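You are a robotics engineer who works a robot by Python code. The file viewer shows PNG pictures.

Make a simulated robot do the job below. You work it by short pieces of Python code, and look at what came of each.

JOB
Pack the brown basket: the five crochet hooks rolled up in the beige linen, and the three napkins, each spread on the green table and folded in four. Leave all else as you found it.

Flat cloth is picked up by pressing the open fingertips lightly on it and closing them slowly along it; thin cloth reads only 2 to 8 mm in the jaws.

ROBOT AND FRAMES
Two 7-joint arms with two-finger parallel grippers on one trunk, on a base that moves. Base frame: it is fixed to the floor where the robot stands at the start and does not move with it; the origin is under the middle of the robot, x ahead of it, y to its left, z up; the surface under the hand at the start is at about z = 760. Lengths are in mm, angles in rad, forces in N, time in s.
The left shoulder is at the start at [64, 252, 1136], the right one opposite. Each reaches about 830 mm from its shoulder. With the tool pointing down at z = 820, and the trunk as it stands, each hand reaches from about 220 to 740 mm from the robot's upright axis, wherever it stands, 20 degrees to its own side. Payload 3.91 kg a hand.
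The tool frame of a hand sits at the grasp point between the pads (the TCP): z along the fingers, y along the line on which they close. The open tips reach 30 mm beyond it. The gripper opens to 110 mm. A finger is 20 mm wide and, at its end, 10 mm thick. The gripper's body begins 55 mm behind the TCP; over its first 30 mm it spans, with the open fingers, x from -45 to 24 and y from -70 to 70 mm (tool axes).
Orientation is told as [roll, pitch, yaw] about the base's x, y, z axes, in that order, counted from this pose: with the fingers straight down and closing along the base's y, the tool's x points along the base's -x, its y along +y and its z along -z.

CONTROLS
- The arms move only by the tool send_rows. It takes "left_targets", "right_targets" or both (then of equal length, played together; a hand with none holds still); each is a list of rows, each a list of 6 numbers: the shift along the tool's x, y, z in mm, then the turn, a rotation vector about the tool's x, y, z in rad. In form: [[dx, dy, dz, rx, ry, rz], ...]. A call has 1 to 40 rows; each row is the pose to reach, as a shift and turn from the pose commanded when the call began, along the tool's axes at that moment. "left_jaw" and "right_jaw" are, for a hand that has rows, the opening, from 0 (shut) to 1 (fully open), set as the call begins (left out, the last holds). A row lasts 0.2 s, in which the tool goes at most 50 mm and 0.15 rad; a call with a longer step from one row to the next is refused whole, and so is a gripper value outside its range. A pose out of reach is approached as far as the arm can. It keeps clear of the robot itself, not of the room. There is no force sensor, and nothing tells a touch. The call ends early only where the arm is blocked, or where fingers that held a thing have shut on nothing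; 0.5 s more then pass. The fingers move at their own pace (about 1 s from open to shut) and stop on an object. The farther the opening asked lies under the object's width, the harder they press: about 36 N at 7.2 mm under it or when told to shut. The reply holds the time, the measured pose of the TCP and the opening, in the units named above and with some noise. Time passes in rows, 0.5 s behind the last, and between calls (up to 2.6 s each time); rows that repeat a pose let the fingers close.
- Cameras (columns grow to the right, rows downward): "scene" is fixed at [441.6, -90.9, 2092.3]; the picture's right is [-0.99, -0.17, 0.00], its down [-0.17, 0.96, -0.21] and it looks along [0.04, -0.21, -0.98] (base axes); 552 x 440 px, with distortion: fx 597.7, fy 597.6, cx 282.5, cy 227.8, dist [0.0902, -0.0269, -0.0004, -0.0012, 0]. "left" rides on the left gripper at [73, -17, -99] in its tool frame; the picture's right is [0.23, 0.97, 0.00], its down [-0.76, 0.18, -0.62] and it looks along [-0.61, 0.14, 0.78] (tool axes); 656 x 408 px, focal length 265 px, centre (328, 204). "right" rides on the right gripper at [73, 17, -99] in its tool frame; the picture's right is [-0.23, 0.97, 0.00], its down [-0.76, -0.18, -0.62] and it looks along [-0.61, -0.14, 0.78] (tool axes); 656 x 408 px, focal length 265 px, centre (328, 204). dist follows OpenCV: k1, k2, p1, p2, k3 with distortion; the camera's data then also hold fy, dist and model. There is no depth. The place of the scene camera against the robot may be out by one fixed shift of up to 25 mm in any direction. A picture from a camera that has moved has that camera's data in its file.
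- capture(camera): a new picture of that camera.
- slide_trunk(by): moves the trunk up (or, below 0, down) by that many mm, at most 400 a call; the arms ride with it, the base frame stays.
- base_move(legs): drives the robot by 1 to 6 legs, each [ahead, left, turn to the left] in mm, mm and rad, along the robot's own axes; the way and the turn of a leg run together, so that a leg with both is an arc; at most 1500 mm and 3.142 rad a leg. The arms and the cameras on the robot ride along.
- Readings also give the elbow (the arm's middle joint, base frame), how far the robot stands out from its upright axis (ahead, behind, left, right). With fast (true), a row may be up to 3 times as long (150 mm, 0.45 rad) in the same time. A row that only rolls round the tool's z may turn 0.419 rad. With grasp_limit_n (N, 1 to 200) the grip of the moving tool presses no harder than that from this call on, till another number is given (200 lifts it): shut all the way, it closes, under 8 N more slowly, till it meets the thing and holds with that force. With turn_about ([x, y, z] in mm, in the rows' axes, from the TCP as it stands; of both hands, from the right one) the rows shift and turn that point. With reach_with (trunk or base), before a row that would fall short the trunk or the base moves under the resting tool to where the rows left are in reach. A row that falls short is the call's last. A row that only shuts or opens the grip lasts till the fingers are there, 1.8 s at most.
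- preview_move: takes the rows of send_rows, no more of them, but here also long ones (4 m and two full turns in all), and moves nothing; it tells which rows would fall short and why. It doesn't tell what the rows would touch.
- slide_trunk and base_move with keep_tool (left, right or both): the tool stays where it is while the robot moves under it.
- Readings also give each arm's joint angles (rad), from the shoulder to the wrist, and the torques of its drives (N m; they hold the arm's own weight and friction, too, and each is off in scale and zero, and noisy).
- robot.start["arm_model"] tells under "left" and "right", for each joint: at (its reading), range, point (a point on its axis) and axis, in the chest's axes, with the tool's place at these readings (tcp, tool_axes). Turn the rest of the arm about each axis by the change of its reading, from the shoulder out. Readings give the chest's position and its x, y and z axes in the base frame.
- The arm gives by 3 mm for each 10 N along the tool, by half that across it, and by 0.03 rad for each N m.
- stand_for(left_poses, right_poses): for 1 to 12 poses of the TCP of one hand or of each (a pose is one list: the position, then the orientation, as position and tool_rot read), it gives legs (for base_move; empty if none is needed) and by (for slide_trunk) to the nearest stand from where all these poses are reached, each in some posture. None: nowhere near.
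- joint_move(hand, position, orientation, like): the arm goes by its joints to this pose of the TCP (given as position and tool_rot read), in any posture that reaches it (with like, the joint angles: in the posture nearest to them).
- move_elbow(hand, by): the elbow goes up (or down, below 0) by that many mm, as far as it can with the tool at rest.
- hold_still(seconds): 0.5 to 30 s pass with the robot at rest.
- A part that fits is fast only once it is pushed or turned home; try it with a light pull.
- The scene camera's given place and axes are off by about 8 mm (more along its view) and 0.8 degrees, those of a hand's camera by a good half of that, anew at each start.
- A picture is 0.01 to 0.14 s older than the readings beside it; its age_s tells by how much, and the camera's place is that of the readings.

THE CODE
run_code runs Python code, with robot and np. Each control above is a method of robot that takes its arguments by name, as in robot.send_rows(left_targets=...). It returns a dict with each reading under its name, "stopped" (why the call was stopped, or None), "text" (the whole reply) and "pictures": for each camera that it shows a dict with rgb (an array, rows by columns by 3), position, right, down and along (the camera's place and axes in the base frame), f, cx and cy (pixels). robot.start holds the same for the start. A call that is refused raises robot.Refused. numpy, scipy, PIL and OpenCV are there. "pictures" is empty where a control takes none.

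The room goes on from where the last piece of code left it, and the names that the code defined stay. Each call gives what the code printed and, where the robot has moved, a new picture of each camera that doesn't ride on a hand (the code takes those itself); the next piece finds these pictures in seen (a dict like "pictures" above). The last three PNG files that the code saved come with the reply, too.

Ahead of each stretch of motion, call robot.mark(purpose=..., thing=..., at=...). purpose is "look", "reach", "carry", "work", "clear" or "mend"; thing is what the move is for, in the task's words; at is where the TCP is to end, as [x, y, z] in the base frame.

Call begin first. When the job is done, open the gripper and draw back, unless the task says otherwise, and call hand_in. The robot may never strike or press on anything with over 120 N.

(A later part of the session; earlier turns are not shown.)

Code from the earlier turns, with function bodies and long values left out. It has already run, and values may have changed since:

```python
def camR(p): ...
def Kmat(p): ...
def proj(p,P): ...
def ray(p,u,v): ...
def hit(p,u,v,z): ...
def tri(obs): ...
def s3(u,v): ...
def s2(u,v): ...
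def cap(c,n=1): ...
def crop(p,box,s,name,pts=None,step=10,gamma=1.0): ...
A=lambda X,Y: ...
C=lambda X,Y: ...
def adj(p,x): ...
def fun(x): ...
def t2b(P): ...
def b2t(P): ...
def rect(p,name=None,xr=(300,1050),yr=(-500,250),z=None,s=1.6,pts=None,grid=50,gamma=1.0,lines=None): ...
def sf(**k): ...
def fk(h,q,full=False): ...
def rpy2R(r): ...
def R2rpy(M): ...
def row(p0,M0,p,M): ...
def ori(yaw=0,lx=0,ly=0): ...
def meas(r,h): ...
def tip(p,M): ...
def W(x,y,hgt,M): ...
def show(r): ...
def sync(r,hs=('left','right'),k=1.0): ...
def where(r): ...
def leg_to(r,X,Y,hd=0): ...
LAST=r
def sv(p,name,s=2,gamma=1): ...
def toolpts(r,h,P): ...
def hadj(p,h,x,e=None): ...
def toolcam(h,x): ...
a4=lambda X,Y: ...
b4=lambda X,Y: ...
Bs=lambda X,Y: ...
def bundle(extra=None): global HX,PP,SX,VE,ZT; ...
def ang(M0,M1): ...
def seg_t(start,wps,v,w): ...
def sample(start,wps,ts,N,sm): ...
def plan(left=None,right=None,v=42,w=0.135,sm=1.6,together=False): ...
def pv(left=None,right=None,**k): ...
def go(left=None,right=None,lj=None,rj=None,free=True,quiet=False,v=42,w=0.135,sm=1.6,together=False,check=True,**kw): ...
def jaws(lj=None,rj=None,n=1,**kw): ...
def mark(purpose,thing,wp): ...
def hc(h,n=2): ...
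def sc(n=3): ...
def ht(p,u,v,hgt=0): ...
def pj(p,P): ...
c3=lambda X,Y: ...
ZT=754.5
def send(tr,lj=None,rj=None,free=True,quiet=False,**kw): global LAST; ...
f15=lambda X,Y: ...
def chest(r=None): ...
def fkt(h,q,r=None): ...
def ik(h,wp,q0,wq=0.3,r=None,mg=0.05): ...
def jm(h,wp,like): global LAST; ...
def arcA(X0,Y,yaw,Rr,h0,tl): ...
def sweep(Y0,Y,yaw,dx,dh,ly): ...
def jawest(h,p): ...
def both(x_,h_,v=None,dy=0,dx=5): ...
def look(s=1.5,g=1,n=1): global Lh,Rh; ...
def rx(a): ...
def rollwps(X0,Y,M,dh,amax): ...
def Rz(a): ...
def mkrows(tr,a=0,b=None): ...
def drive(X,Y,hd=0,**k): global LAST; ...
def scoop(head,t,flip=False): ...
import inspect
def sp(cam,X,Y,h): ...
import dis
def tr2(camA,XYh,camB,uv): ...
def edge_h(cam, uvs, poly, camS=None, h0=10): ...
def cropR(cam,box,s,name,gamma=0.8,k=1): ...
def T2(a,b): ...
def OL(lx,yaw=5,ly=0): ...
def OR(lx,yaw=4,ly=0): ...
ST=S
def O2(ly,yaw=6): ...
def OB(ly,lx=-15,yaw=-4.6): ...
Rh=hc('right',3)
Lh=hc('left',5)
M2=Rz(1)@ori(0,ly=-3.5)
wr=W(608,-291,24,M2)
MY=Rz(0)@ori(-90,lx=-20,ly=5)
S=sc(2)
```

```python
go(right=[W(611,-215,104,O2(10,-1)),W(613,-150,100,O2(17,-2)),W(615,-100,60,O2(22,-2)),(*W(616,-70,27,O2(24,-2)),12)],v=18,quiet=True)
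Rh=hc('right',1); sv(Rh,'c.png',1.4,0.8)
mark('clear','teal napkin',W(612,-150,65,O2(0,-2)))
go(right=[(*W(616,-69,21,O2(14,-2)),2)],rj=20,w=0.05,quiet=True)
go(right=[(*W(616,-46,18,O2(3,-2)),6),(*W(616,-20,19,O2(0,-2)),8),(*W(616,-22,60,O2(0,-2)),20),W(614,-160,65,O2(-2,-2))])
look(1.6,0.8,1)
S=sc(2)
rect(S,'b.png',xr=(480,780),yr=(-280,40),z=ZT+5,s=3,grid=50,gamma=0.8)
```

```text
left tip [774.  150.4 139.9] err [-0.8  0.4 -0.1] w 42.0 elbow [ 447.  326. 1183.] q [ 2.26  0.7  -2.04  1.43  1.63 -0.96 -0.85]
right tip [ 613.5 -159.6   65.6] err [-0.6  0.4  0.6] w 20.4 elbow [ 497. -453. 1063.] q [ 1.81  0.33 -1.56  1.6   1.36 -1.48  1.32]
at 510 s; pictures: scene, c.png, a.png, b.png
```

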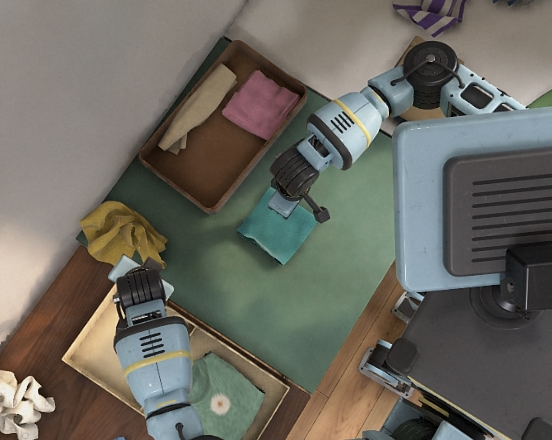

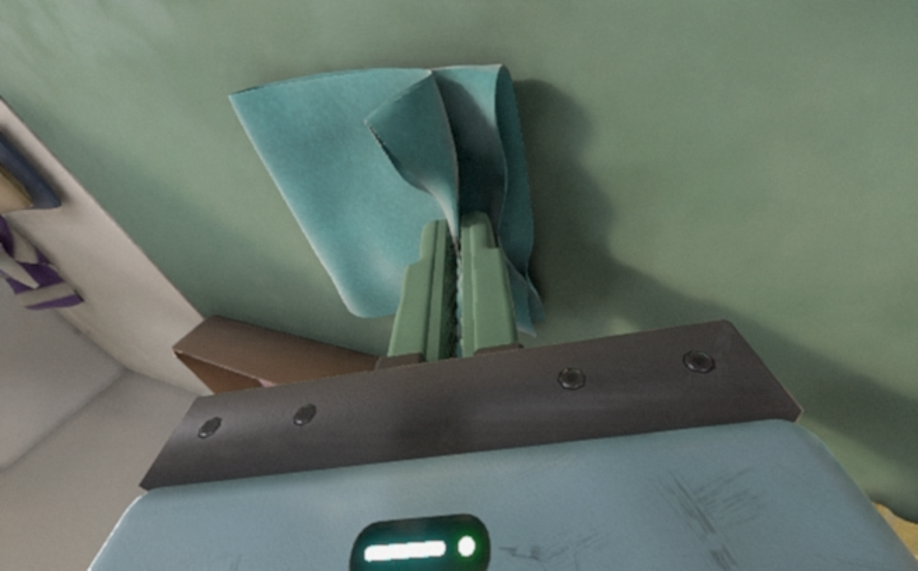

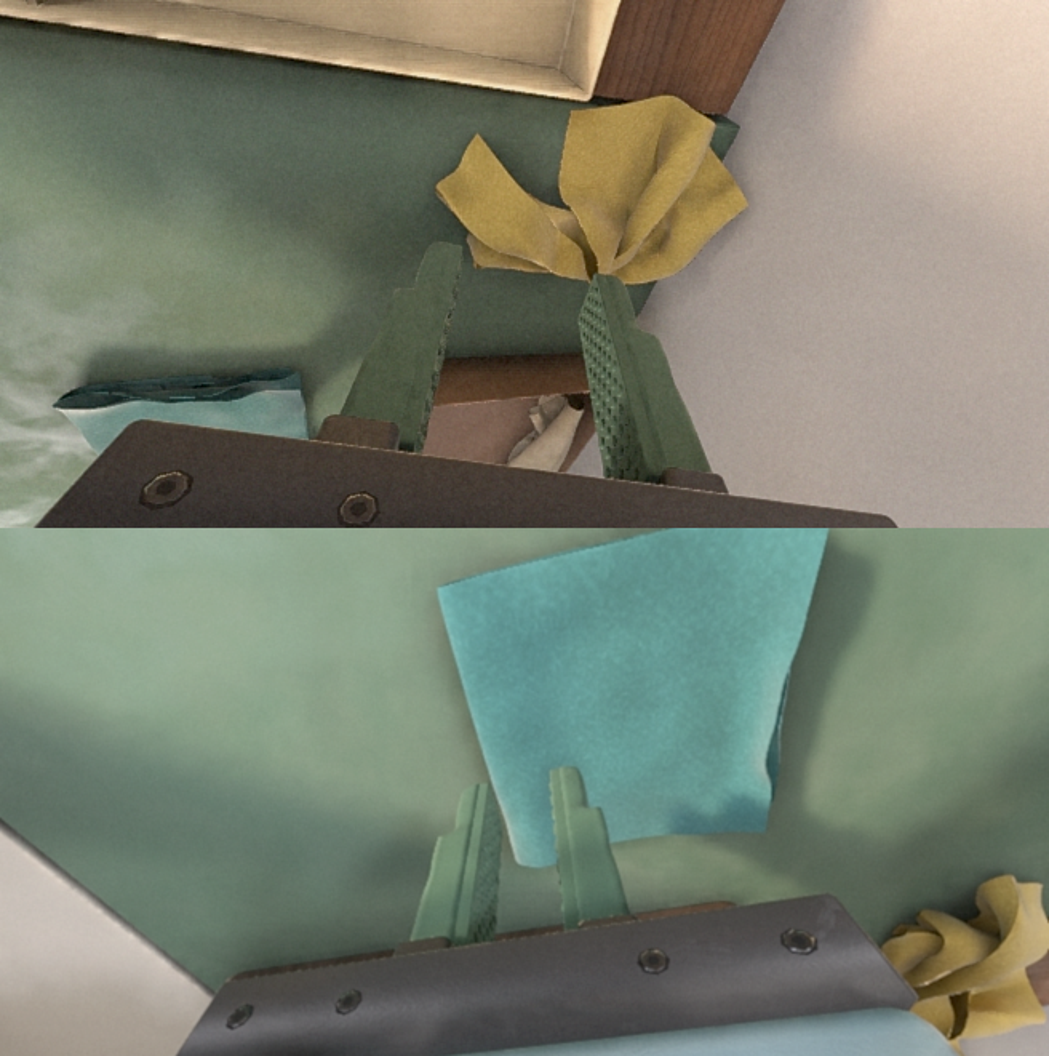

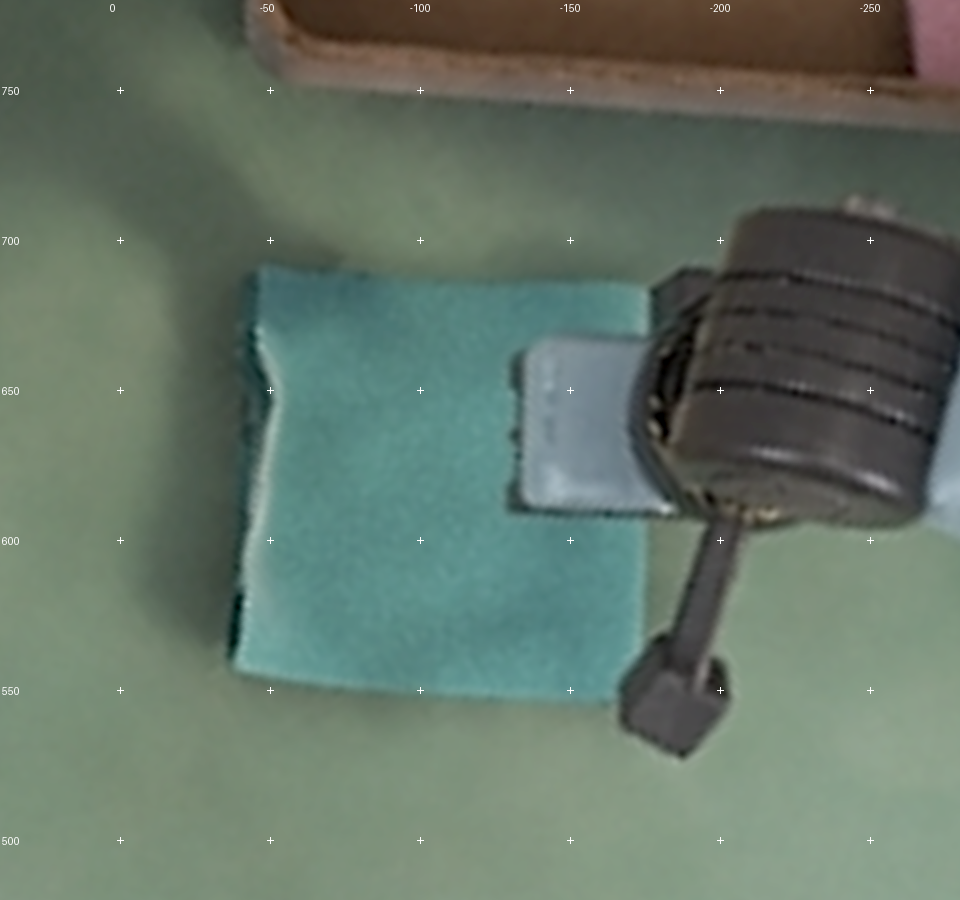

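```python
LhY=hc('left',5); RhY=hc('right',5)
crop(LhY,(260,45,480,190),4,'a.png',gamma=0.85)
rect(ST,'b.png',xr=(760,1020),yr=(20,200),z=ZT+10,s=4,grid=20,gamma=0.85)
crop(RhY,(540,205,656,340),7,'c.png',gamma=0.8)
```

```text
at 510 s; pictures: a.png, b.png, c.png
```

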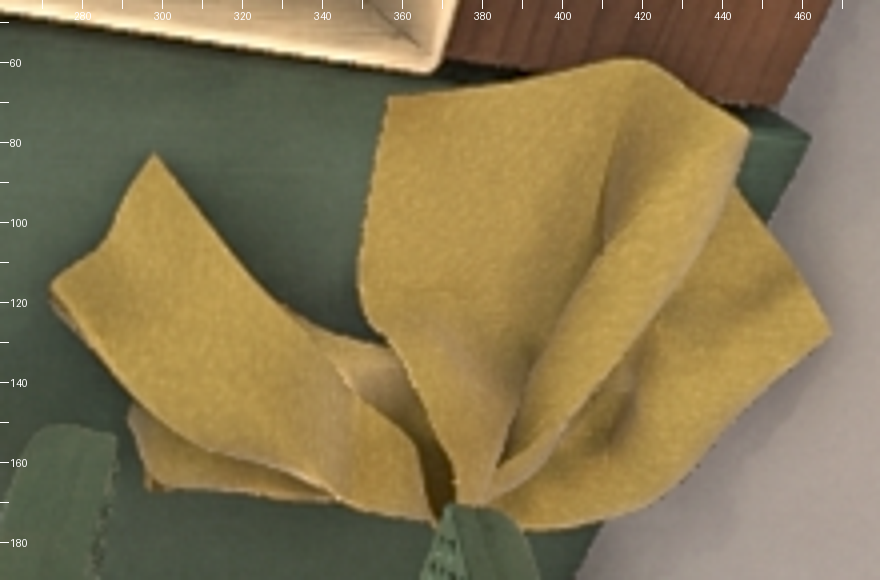

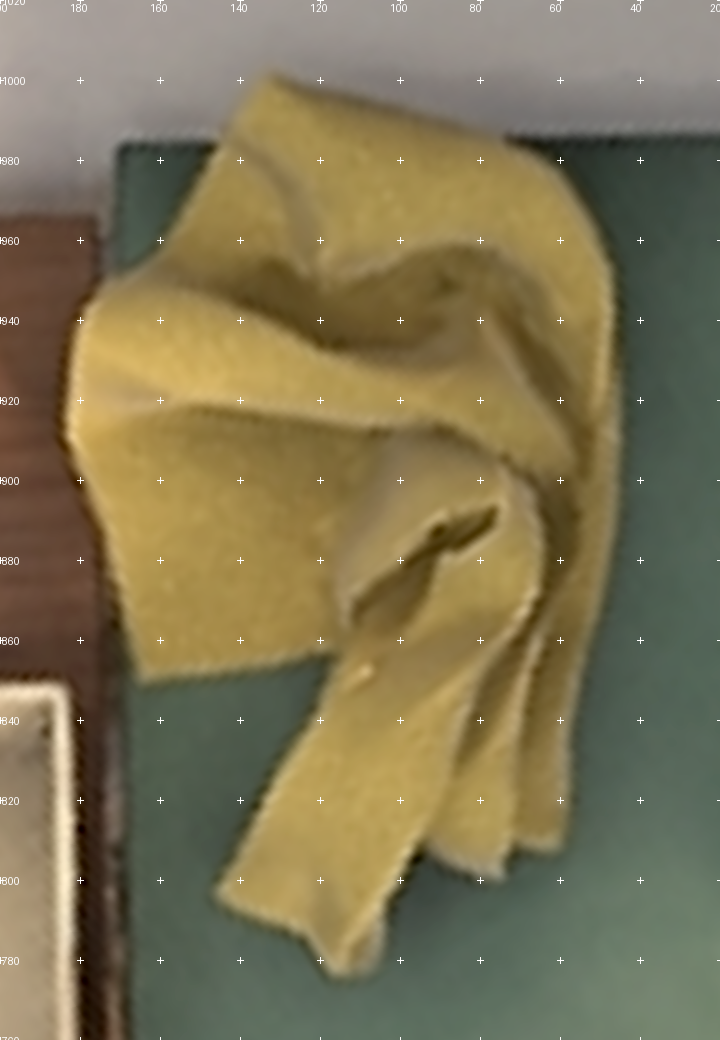

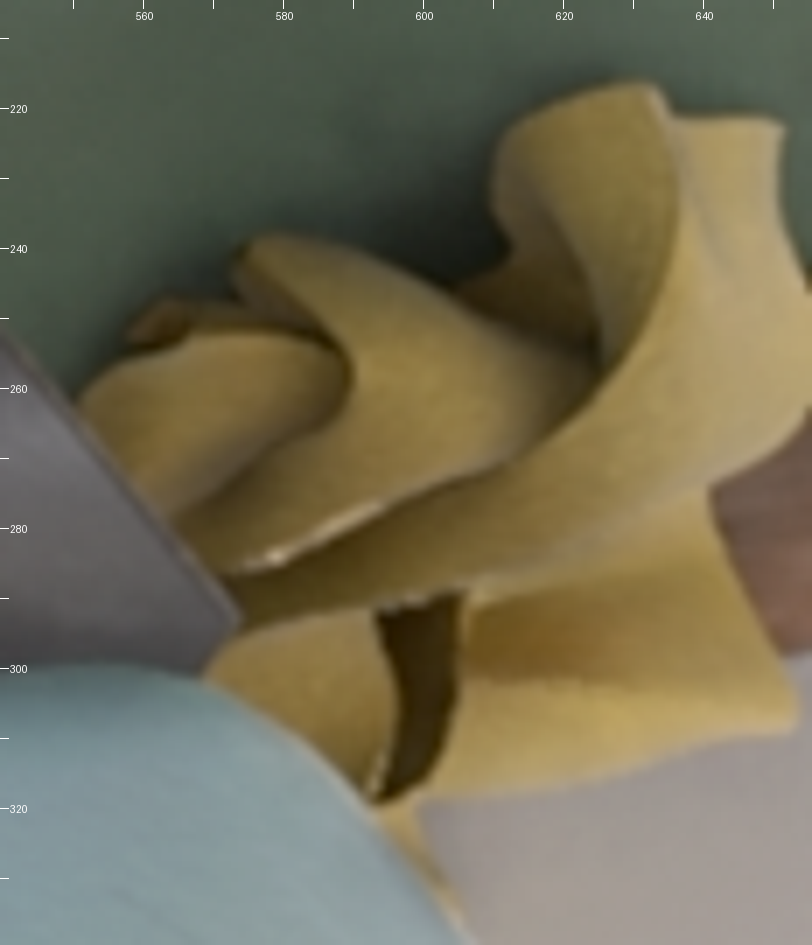

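```python
print('Y1',tr2(ST,[796.5,146,10],LhY,(298,82)))
print('Y2',tr2(ST,[849.5,165,10],LhY,(356.5,68.5)))
print('Y3',tr2(ST,[1002,133,10],LhY,(467,128)))
print('fold',tr2(ST,[777,115,10],LhY,(272,116)),tr2(ST,[787,124,10],LhY,(286,105)))
edge_h(LhY,[(298,82),(308,96),(320,113),(330,121),(342,133),(350,145),(362,155)],[(796.5,146),(820,133),(840,121),(858,113),(866,109),(880,92),(885,85),(892,75)],camS=ST,h0=10)
edge_h(LhY,[(353,85),(350,105),(350,120),(358,135),(368,155)],[(849.5,165),(853,140),(857,117),(868,113),(885,95),(893,76)],camS=ST,h0=10)
S=sc(3)
rect(S,'b.png',xr=(50,600),yr=(-200,500),z=ZT,s=1.5,grid=50,gamma=0.8)
```

```text
Y1 (array([795.5, 145.8,   2. ]), array([3., 3.]))
Y2 (array([851.1, 163.9,  -3.7]), array([2.9, 2.9]))
Y3 (array([991.2, 130.3,  31.6]), array([2.9, 2.9]))
fold (array([773.7, 115.2,  10.1]), array([3.2, 3.2])) (array([786.3, 124. ,   3.2]), array([2.3, 2.3]))
(298, 82) (array([795.5, 145.8,   2. ]), np.float64(3.0))
(308, 96) (array([795.8, 143.9,  25.1]), np.float64(0.1))
(320, 113) (array([803.6, 137.1,  40.4]), np.float64(0.1))
(330, 121) (array([813.8, 131.1,  41.7]), np.float64(0.1))
(342, 133) (array([825.8, 123. ,  46.8]), np.float64(0.1))
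(350, 145) (array([830.2, 118.8,  59.2]), np.float64(0.0))
(362, 155) (array([841.6, 112.9,  65.6]), np.float64(0.0))
(353, 85) (array([870.1, 133.3, -42.1]), np.float64(0.0))
(350, 105) (array([867.5, 116.3, -28.2]), np.float64(1.3))
(350, 120) (array([855.6, 115.8,   5.9]), np.float64(2.8))
(358, 135) (array([848. , 117. ,  38.5]), np.float64(0.2))
(368, 155) (array([830.2, 129.9,  89.7]), np.float64(0.0))
at 510 s; pictures: b.png
```

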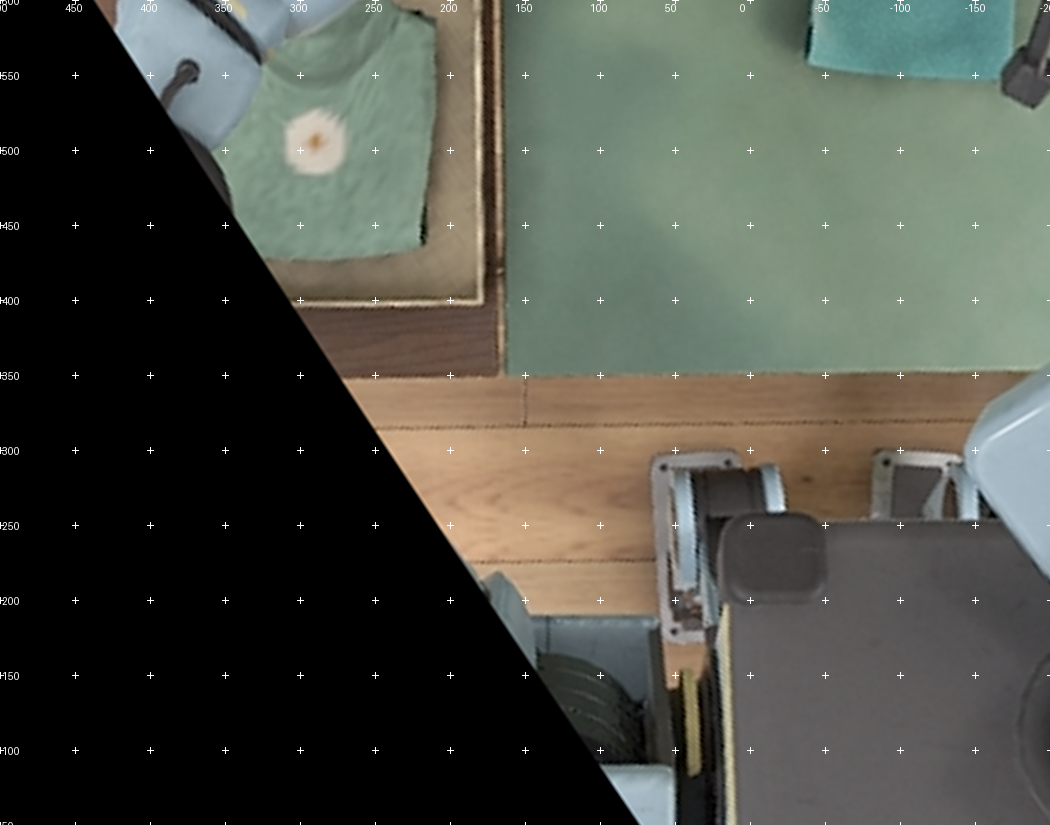

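```python
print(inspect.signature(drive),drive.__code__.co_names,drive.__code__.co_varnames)
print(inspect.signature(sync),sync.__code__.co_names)
def pose6(wp):
    p,M=wp[0],wp[1]
    return p,M
print(LAST['robot x, y, heading'] if 'robot x, y, heading' in LAST else [k for k in LAST])
dis.dis(drive)
```

```text
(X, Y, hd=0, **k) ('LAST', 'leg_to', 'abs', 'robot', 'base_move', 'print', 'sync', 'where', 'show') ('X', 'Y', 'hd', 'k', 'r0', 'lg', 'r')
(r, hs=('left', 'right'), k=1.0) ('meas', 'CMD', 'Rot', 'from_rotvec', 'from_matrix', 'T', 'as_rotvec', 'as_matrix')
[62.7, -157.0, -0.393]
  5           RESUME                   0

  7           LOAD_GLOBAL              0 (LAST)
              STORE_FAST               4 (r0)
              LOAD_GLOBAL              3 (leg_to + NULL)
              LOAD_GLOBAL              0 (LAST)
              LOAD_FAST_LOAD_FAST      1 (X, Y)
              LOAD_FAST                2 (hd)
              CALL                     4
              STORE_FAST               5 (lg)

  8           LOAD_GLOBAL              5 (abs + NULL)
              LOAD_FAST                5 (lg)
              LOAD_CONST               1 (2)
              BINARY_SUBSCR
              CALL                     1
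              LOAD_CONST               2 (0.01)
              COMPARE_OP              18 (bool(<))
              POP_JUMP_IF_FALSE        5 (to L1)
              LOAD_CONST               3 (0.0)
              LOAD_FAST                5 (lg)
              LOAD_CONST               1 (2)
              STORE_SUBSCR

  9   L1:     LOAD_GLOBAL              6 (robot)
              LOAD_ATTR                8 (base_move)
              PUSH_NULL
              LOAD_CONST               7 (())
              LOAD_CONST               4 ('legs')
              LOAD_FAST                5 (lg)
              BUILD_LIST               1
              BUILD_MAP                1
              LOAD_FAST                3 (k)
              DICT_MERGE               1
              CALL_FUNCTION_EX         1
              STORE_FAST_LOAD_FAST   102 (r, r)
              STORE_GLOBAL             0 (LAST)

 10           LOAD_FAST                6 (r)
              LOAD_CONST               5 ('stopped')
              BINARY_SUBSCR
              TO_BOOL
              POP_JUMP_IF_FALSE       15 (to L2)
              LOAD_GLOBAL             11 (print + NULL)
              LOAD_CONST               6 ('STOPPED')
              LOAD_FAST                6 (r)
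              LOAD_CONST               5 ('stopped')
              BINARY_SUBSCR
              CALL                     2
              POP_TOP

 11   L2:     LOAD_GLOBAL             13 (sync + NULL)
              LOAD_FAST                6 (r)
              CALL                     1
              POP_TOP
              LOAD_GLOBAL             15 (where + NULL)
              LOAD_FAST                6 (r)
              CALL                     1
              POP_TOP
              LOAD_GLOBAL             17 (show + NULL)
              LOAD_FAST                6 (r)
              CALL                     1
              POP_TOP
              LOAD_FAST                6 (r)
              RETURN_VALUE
at 510 s; pictures: none, as the robot has not moved
```

```python
mark('reach','teal napkin',W(616,-155,6,Rz(-1)@ori(0)))
r=drive(195,100,0,keep_tool='right')
look(1.6,0.8,1)
S=sc(2)
rect(S,'b.png',xr=(480,780),yr=(-280,40),z=ZT+5,s=3,grid=50,gamma=0.8)
```

```text
STOPPED stopped in leg 1: the robot was blocked (the scanner: something stands in the base's way); the commanded pose is now the measured one
base [137.67 -64.81] heading 0.1 chest [ 185.69  -59.82 1145.1 ] out [690.0, 290.0, 520.0, 450.0]
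STOPPED stopped in leg 1: the robot was blocked (the scanner: something stands in the base's way); the commanded pose is now the measured one
left tip [797.  212.9 140.2] err [0. 0. 0.] w 42.0 elbow [ 469.  388. 1183.] q [ 2.26  0.7  -2.04  1.43  1.63 -0.96 -0.85]
right tip [ 614.7 -160.8   65.1] err [0. 0. 0.] w 20.4 elbow [ 498. -454. 1062.] q [ 1.79  0.53 -1.55  1.8   1.35 -1.49  1.31]
at 515 s; pictures: scene, a.png, b.png
```

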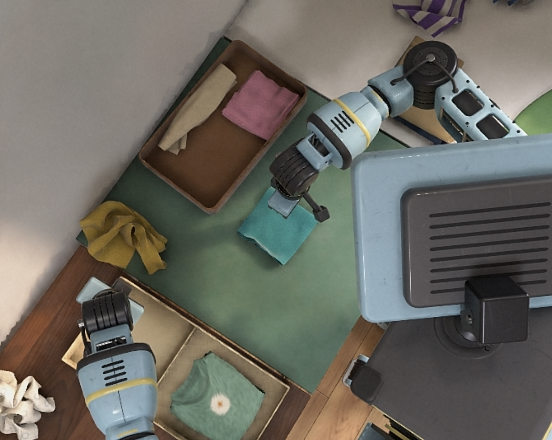

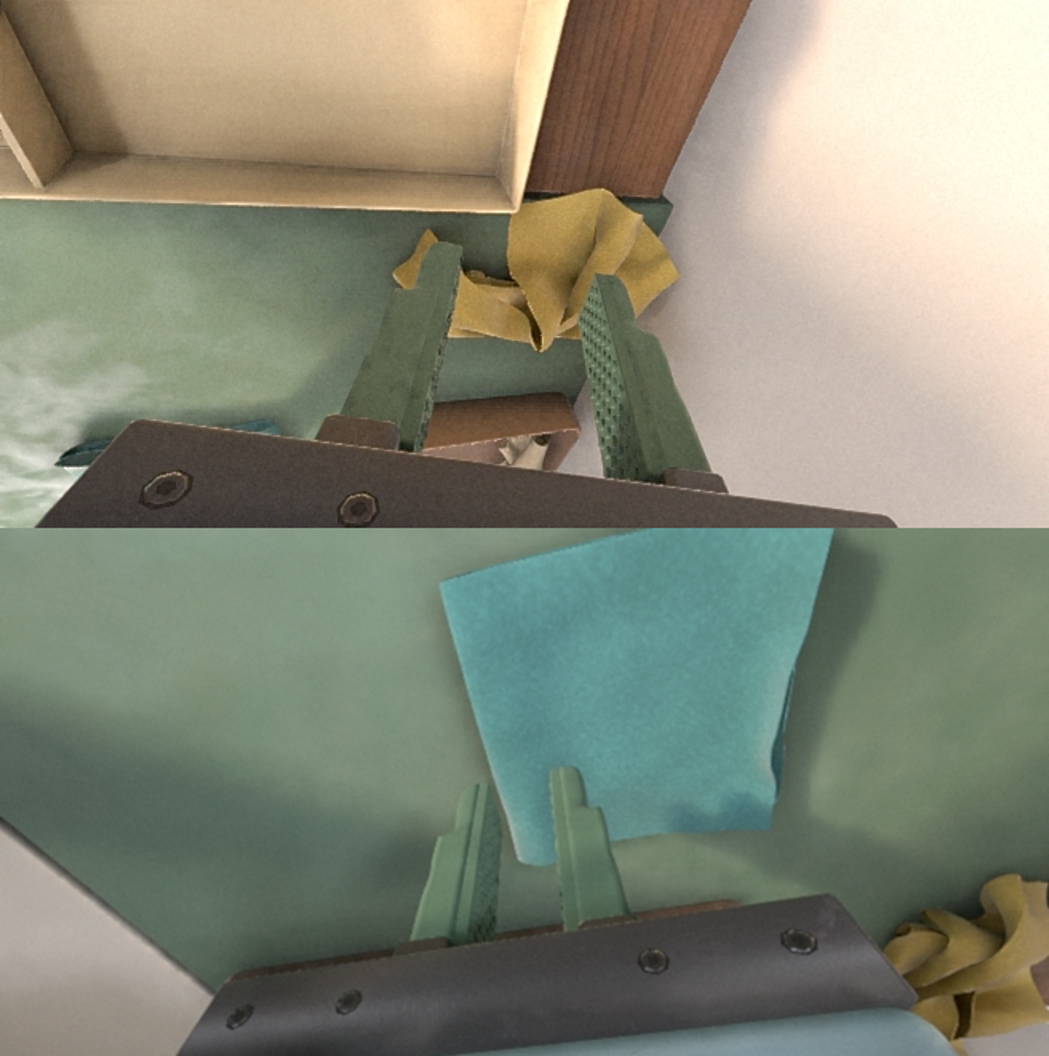

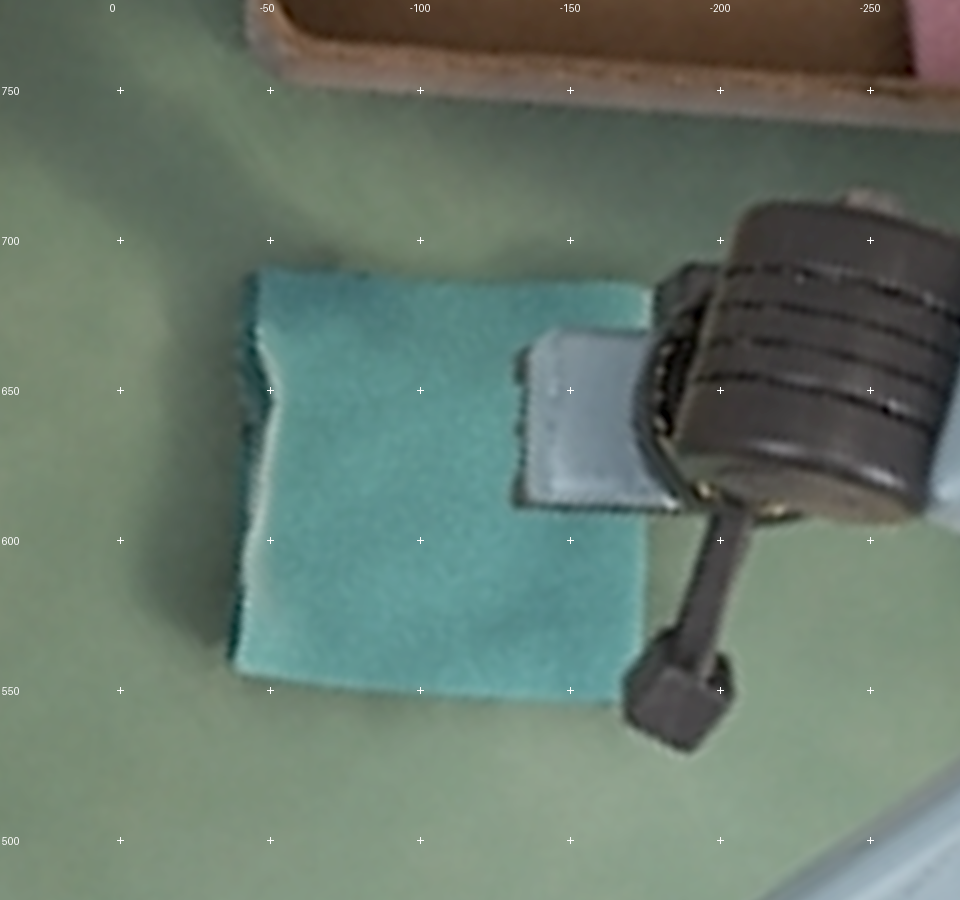

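```python
print([ht(Rh,u_,v_,10) for u_,v_ in [(275,34),(302,150),(323,207)]])
M3=Rz(-1)@ori(0,ly=-1.5)
wr=W(616,-156,6.3,M3)
mark('reach','teal napkin',wr)
go(right=[W(616,-156,30,M3),(*wr,6)],rj=48,v=12)
jaws(None,0,n=2,grasp_limit_n=7.8)
jaws(None,0,n=1,grasp_limit_n=25)
look(1.6,0.8,1)
```

```text
[array([ 547.51, -174.61,   10.  ]), array([ 623.68, -182.46,   10.  ]), array([ 682.23, -181.58,   10.  ])]
left tip [796.8 212.8 140.4] err [-0.2 -0.1  0.2] w 42.0 elbow [ 469.  388. 1183.] q [ 2.26  0.7  -2.04  1.43  1.63 -0.96 -0.85]
right tip [ 615.8 -156.2    8. ] err [-0.2 -0.   1.7] w 47.5 elbow [ 494. -440. 1033.] q [ 1.7   0.48 -1.59  1.71  1.25 -1.42  1.27]
left tip [796.7 213.  140.3] err [-0.3  0.1  0.1] w 42.0 elbow [ 469.  388. 1183.] q [ 2.26  0.7  -2.04  1.43  1.63 -0.96 -0.85]
right tip [ 615.7 -155.7    8.3] err [-0.4  0.2  2. ] w 12.6 elbow [ 494. -441. 1032.] q [ 1.7   0.49 -1.59  1.72  1.25 -1.41  1.27]
left tip [796.8 212.9 140.3] err [-0.2  0.   0.1] w 42.0 elbow [ 469.  388. 1183.] q [ 2.26  0.7  -2.04  1.43  1.63 -0.96 -0.85]
right tip [ 615.9 -155.7    8.7] err [-0.2  0.2  2.4] w 8.5 elbow [ 494. -441. 1032.] q [ 1.7   0.49 -1.59  1.72  1.25 -1.41  1.27]
at 521 s; pictures: scene, a.png
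```

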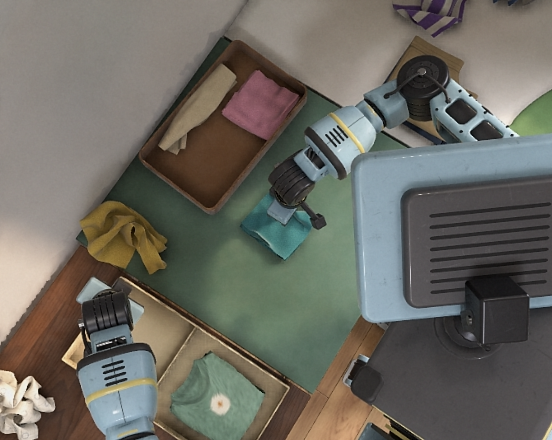

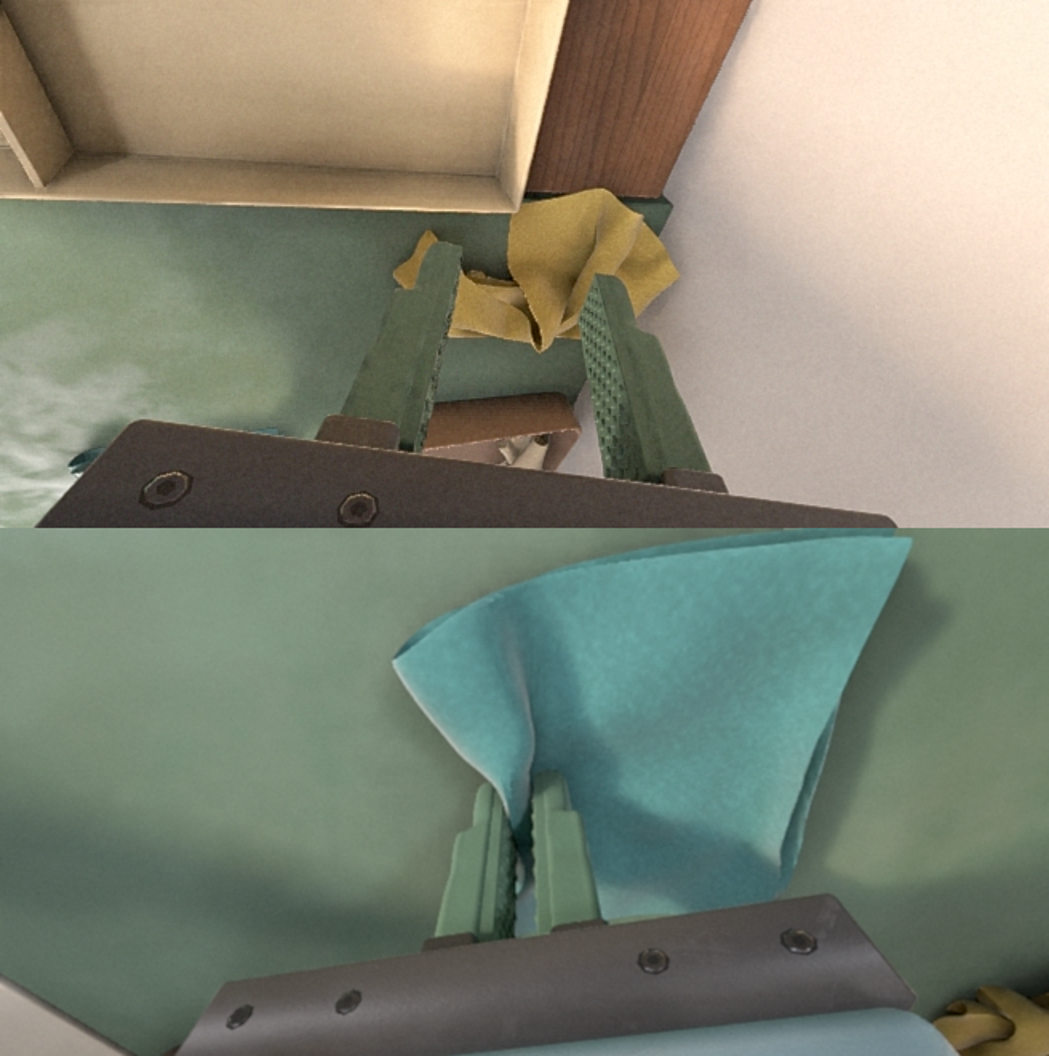

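```python
Rw=[(*W(616,-152,30,M3),8),(*W(618,-135,90,Rz(-1)@ori(0)),15),(*W(640,-135,165,Rz(-2)@ori(0)),22),W(720,-190,188,OB(0,-10)),W(812,-232,178,OB(0,-18)),(*W(816,-238,135,OB(0,-18)),18),(*W(817,-224,108,OB(3,-18)),15),(*W(820,-182,60,OB(8,-18)),15),(*W(823,-148,32,OB(12,-18)),12)]
pv(None,Rw)
mark('carry','teal napkin',Rw[-1])
go(right=Rw,v=30)
look(1.6,0.8,1)
S=sc(2)
rect(S,'b.png',xr=(700,1000),yr=(-450,-30),z=ZT+20,s=2.4,grid=50,gamma=0.8)
```

```text
30 rows: every row is in reach
left tip [796.9 212.7 140.2] err [-0.1 -0.1  0. ] w 42.0 elbow [ 469.  388. 1182.] q [ 2.26  0.71 -2.04  1.43  1.63 -0.96 -0.85]
right tip [ 822.7 -148.1   31.4] err [-0.3 -0.  -0.6] w 2.7 elbow [ 528. -291. 1058.] q [ 1.81  0.03 -1.64  0.81  1.06 -1.34  0.96]
at 529 s; pictures: scene, a.png, b.png
```

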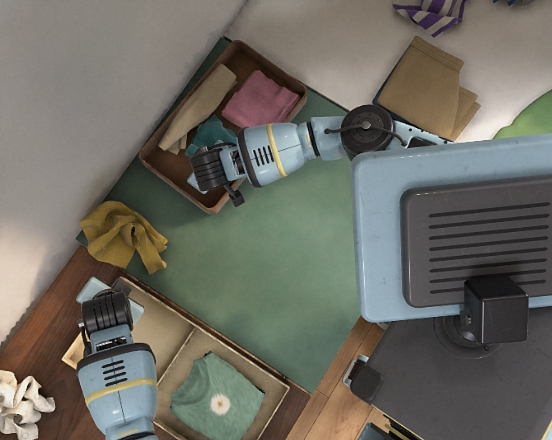

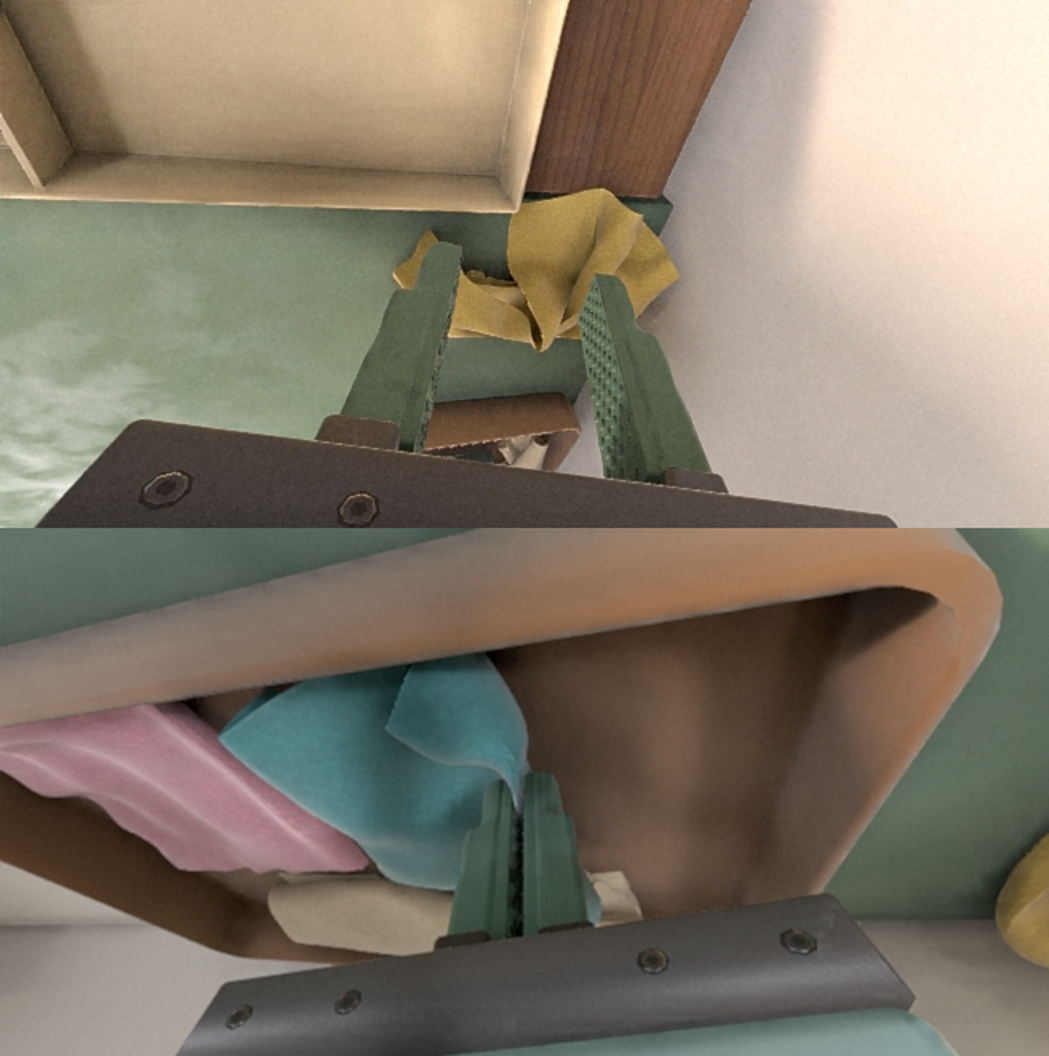

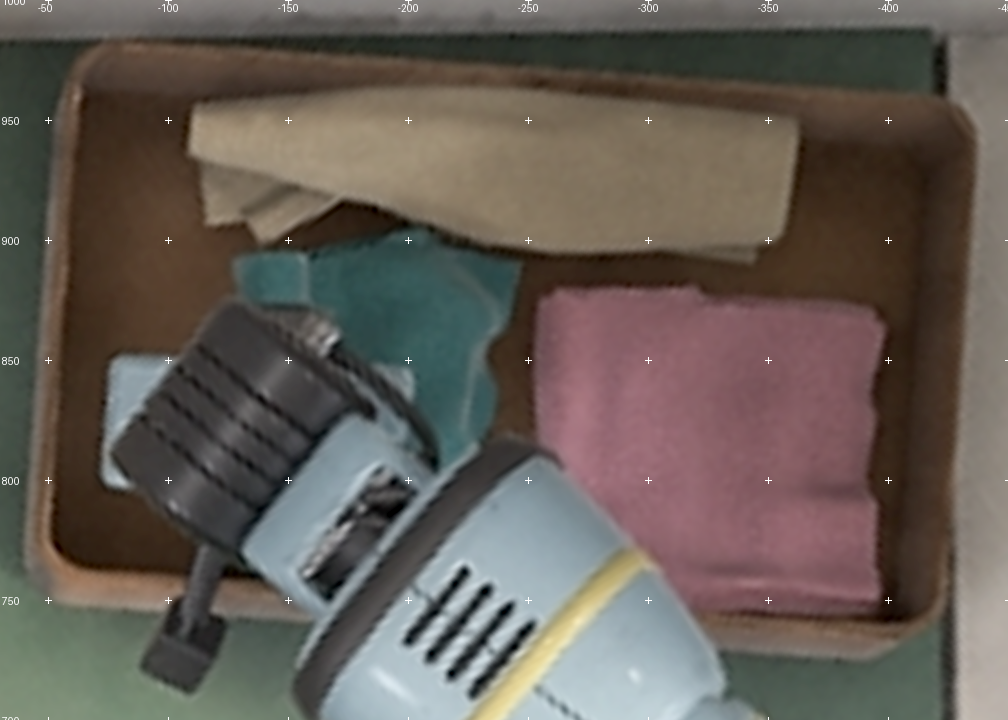

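```python
mark('clear','teal napkin',W(720,-150,130,OB(0,-12)))
go(right=[(*W(823,-148,26,OB(6,-18)),2)],rj=24,w=0.05,quiet=True)
go(right=[(*W(825,-124,22,OB(0,-18)),6),(*W(827,-96,23,OB(-3,-18)),8),(*W(820,-98,75,OB(-3,-18)),20),W(750,-130,125,OB(0,-15))])
look(1.6,0.8,2)
S=sc(2)
rect(S,'b.png',xr=(700,1000),yr=(-450,-30),z=ZT+20,s=2.4,grid=50,gamma=0.8)
crop(Rh,(150,40,400,230),4,'c.png',gamma=0.65)
```

```text
left tip [797.  212.9 140. ] err [ 0.   0.  -0.2] w 42.0 elbow [ 469.  388. 1183.] q [ 2.26  0.7  -2.04  1.43  1.63 -0.95 -0.85]
right tip [ 749.8 -130.4  125.1] err [-0.1 -0.5  0.1] w 23.7 elbow [ 527. -386. 1095.] q [ 1.9   0.32 -1.5   1.42  1.2  -1.47  1.18]
at 533 s; pictures: scene, a.png, b.png, c.png
```

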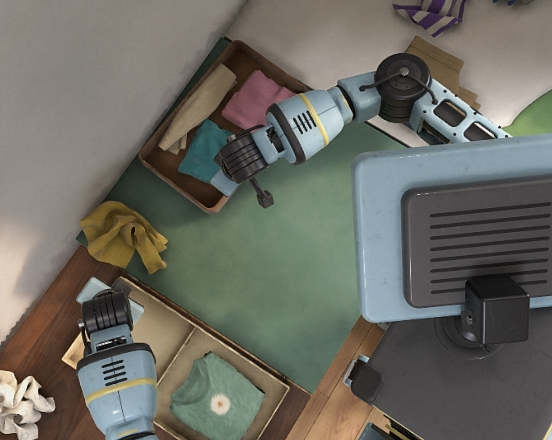

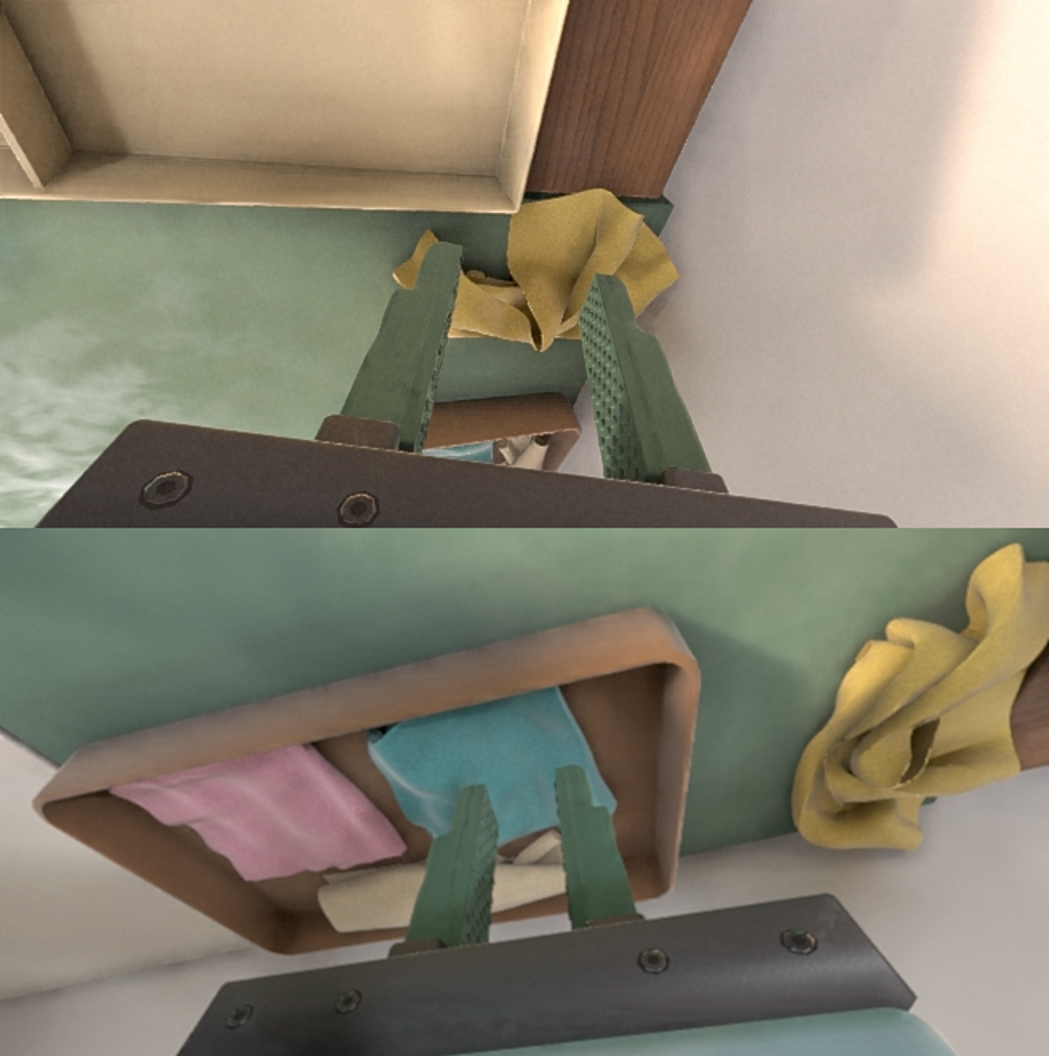

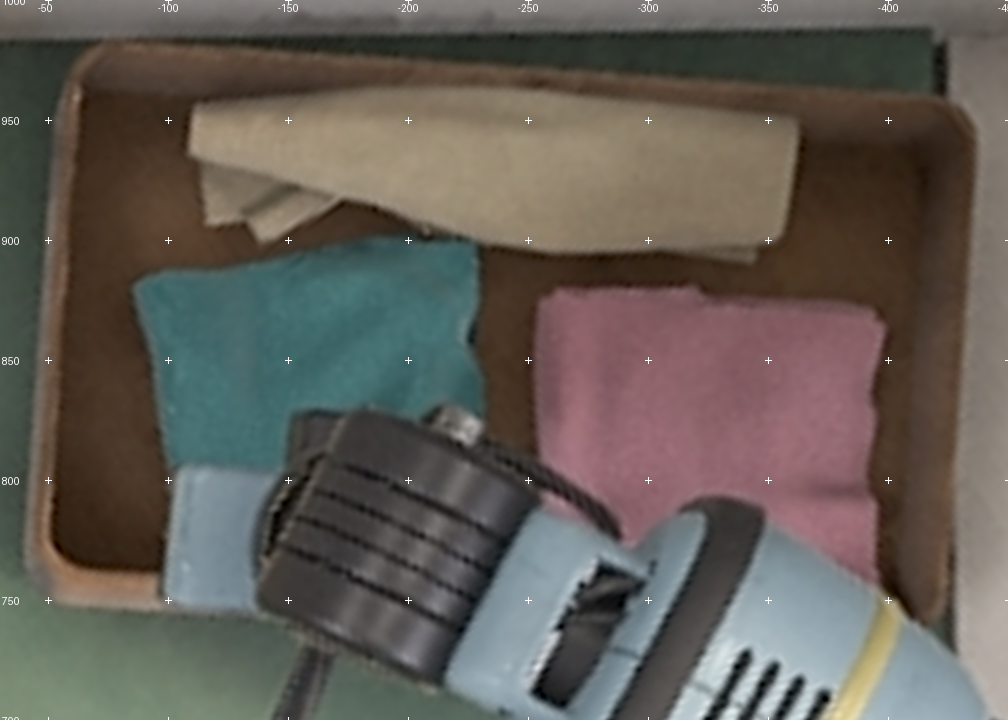

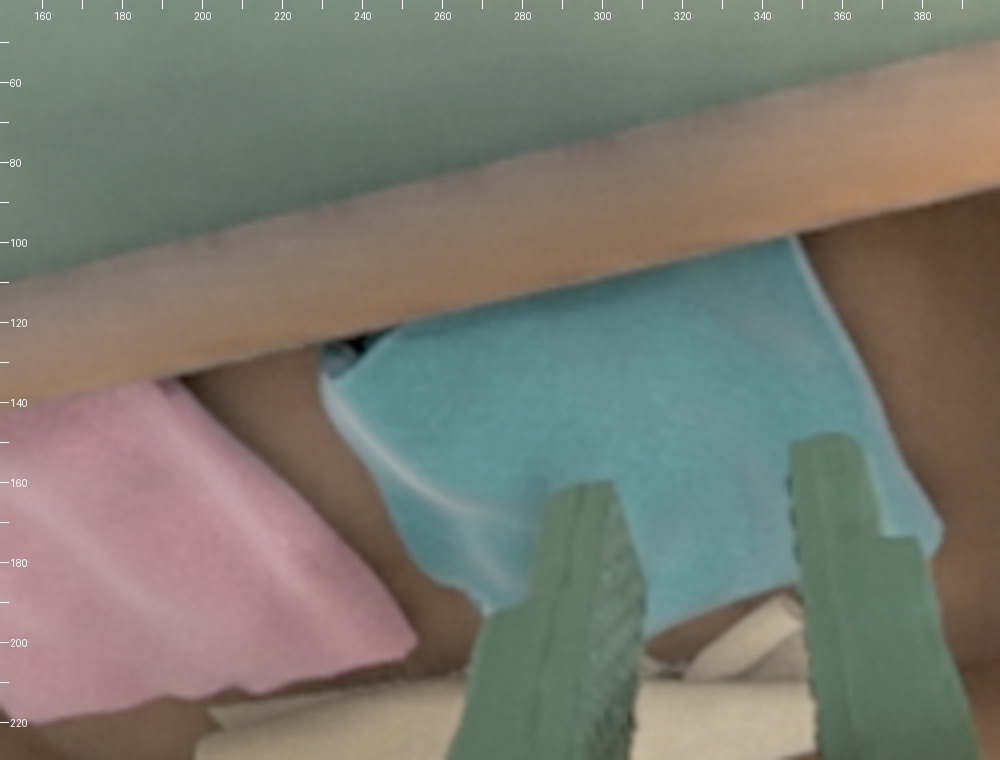

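```python
MY1=Rz(-27)@ori(-90,lx=-5)
Lw=[W(800,150,70,Rz(-18)@ori(-90,lx=-10)),W(804,129,35,MY1),(*W(804,129,1.5,MY1),6)]
Rw=[W(640,-190,120,ori(15,lx=-8)),W(545,-190,100,ori(30))]
pv(Lw,Rw)
mark('reach','yellow napkin',Lw[-1])
go(Lw,Rw,lj=0,rj=43)
look(1.6,0.8,1)
S=sc(3)
rect(S,'b.png',xr=(700,1000),yr=(-450,-30),z=ZT+20,s=2.4,grid=50,gamma=0.8)
```

```text
12 rows: every row is in reach
left tip [804.1 128.6   4.5] err [ 0.2 -0.3  3. ] w 0.0 elbow [ 528.  260. 1089.] q [ 1.94  0.29 -1.98  0.85  1.78 -1.09 -1.5 ]
right tip [ 544.7 -190.1  100.8] err [-0.3  0.   0.8] w 42.6 elbow [ 481. -491. 1083.] q [ 1.85  0.66 -1.56  2.12  1.39 -1.56  0.94]
at 537 s; pictures: scene, a.png, b.png
```

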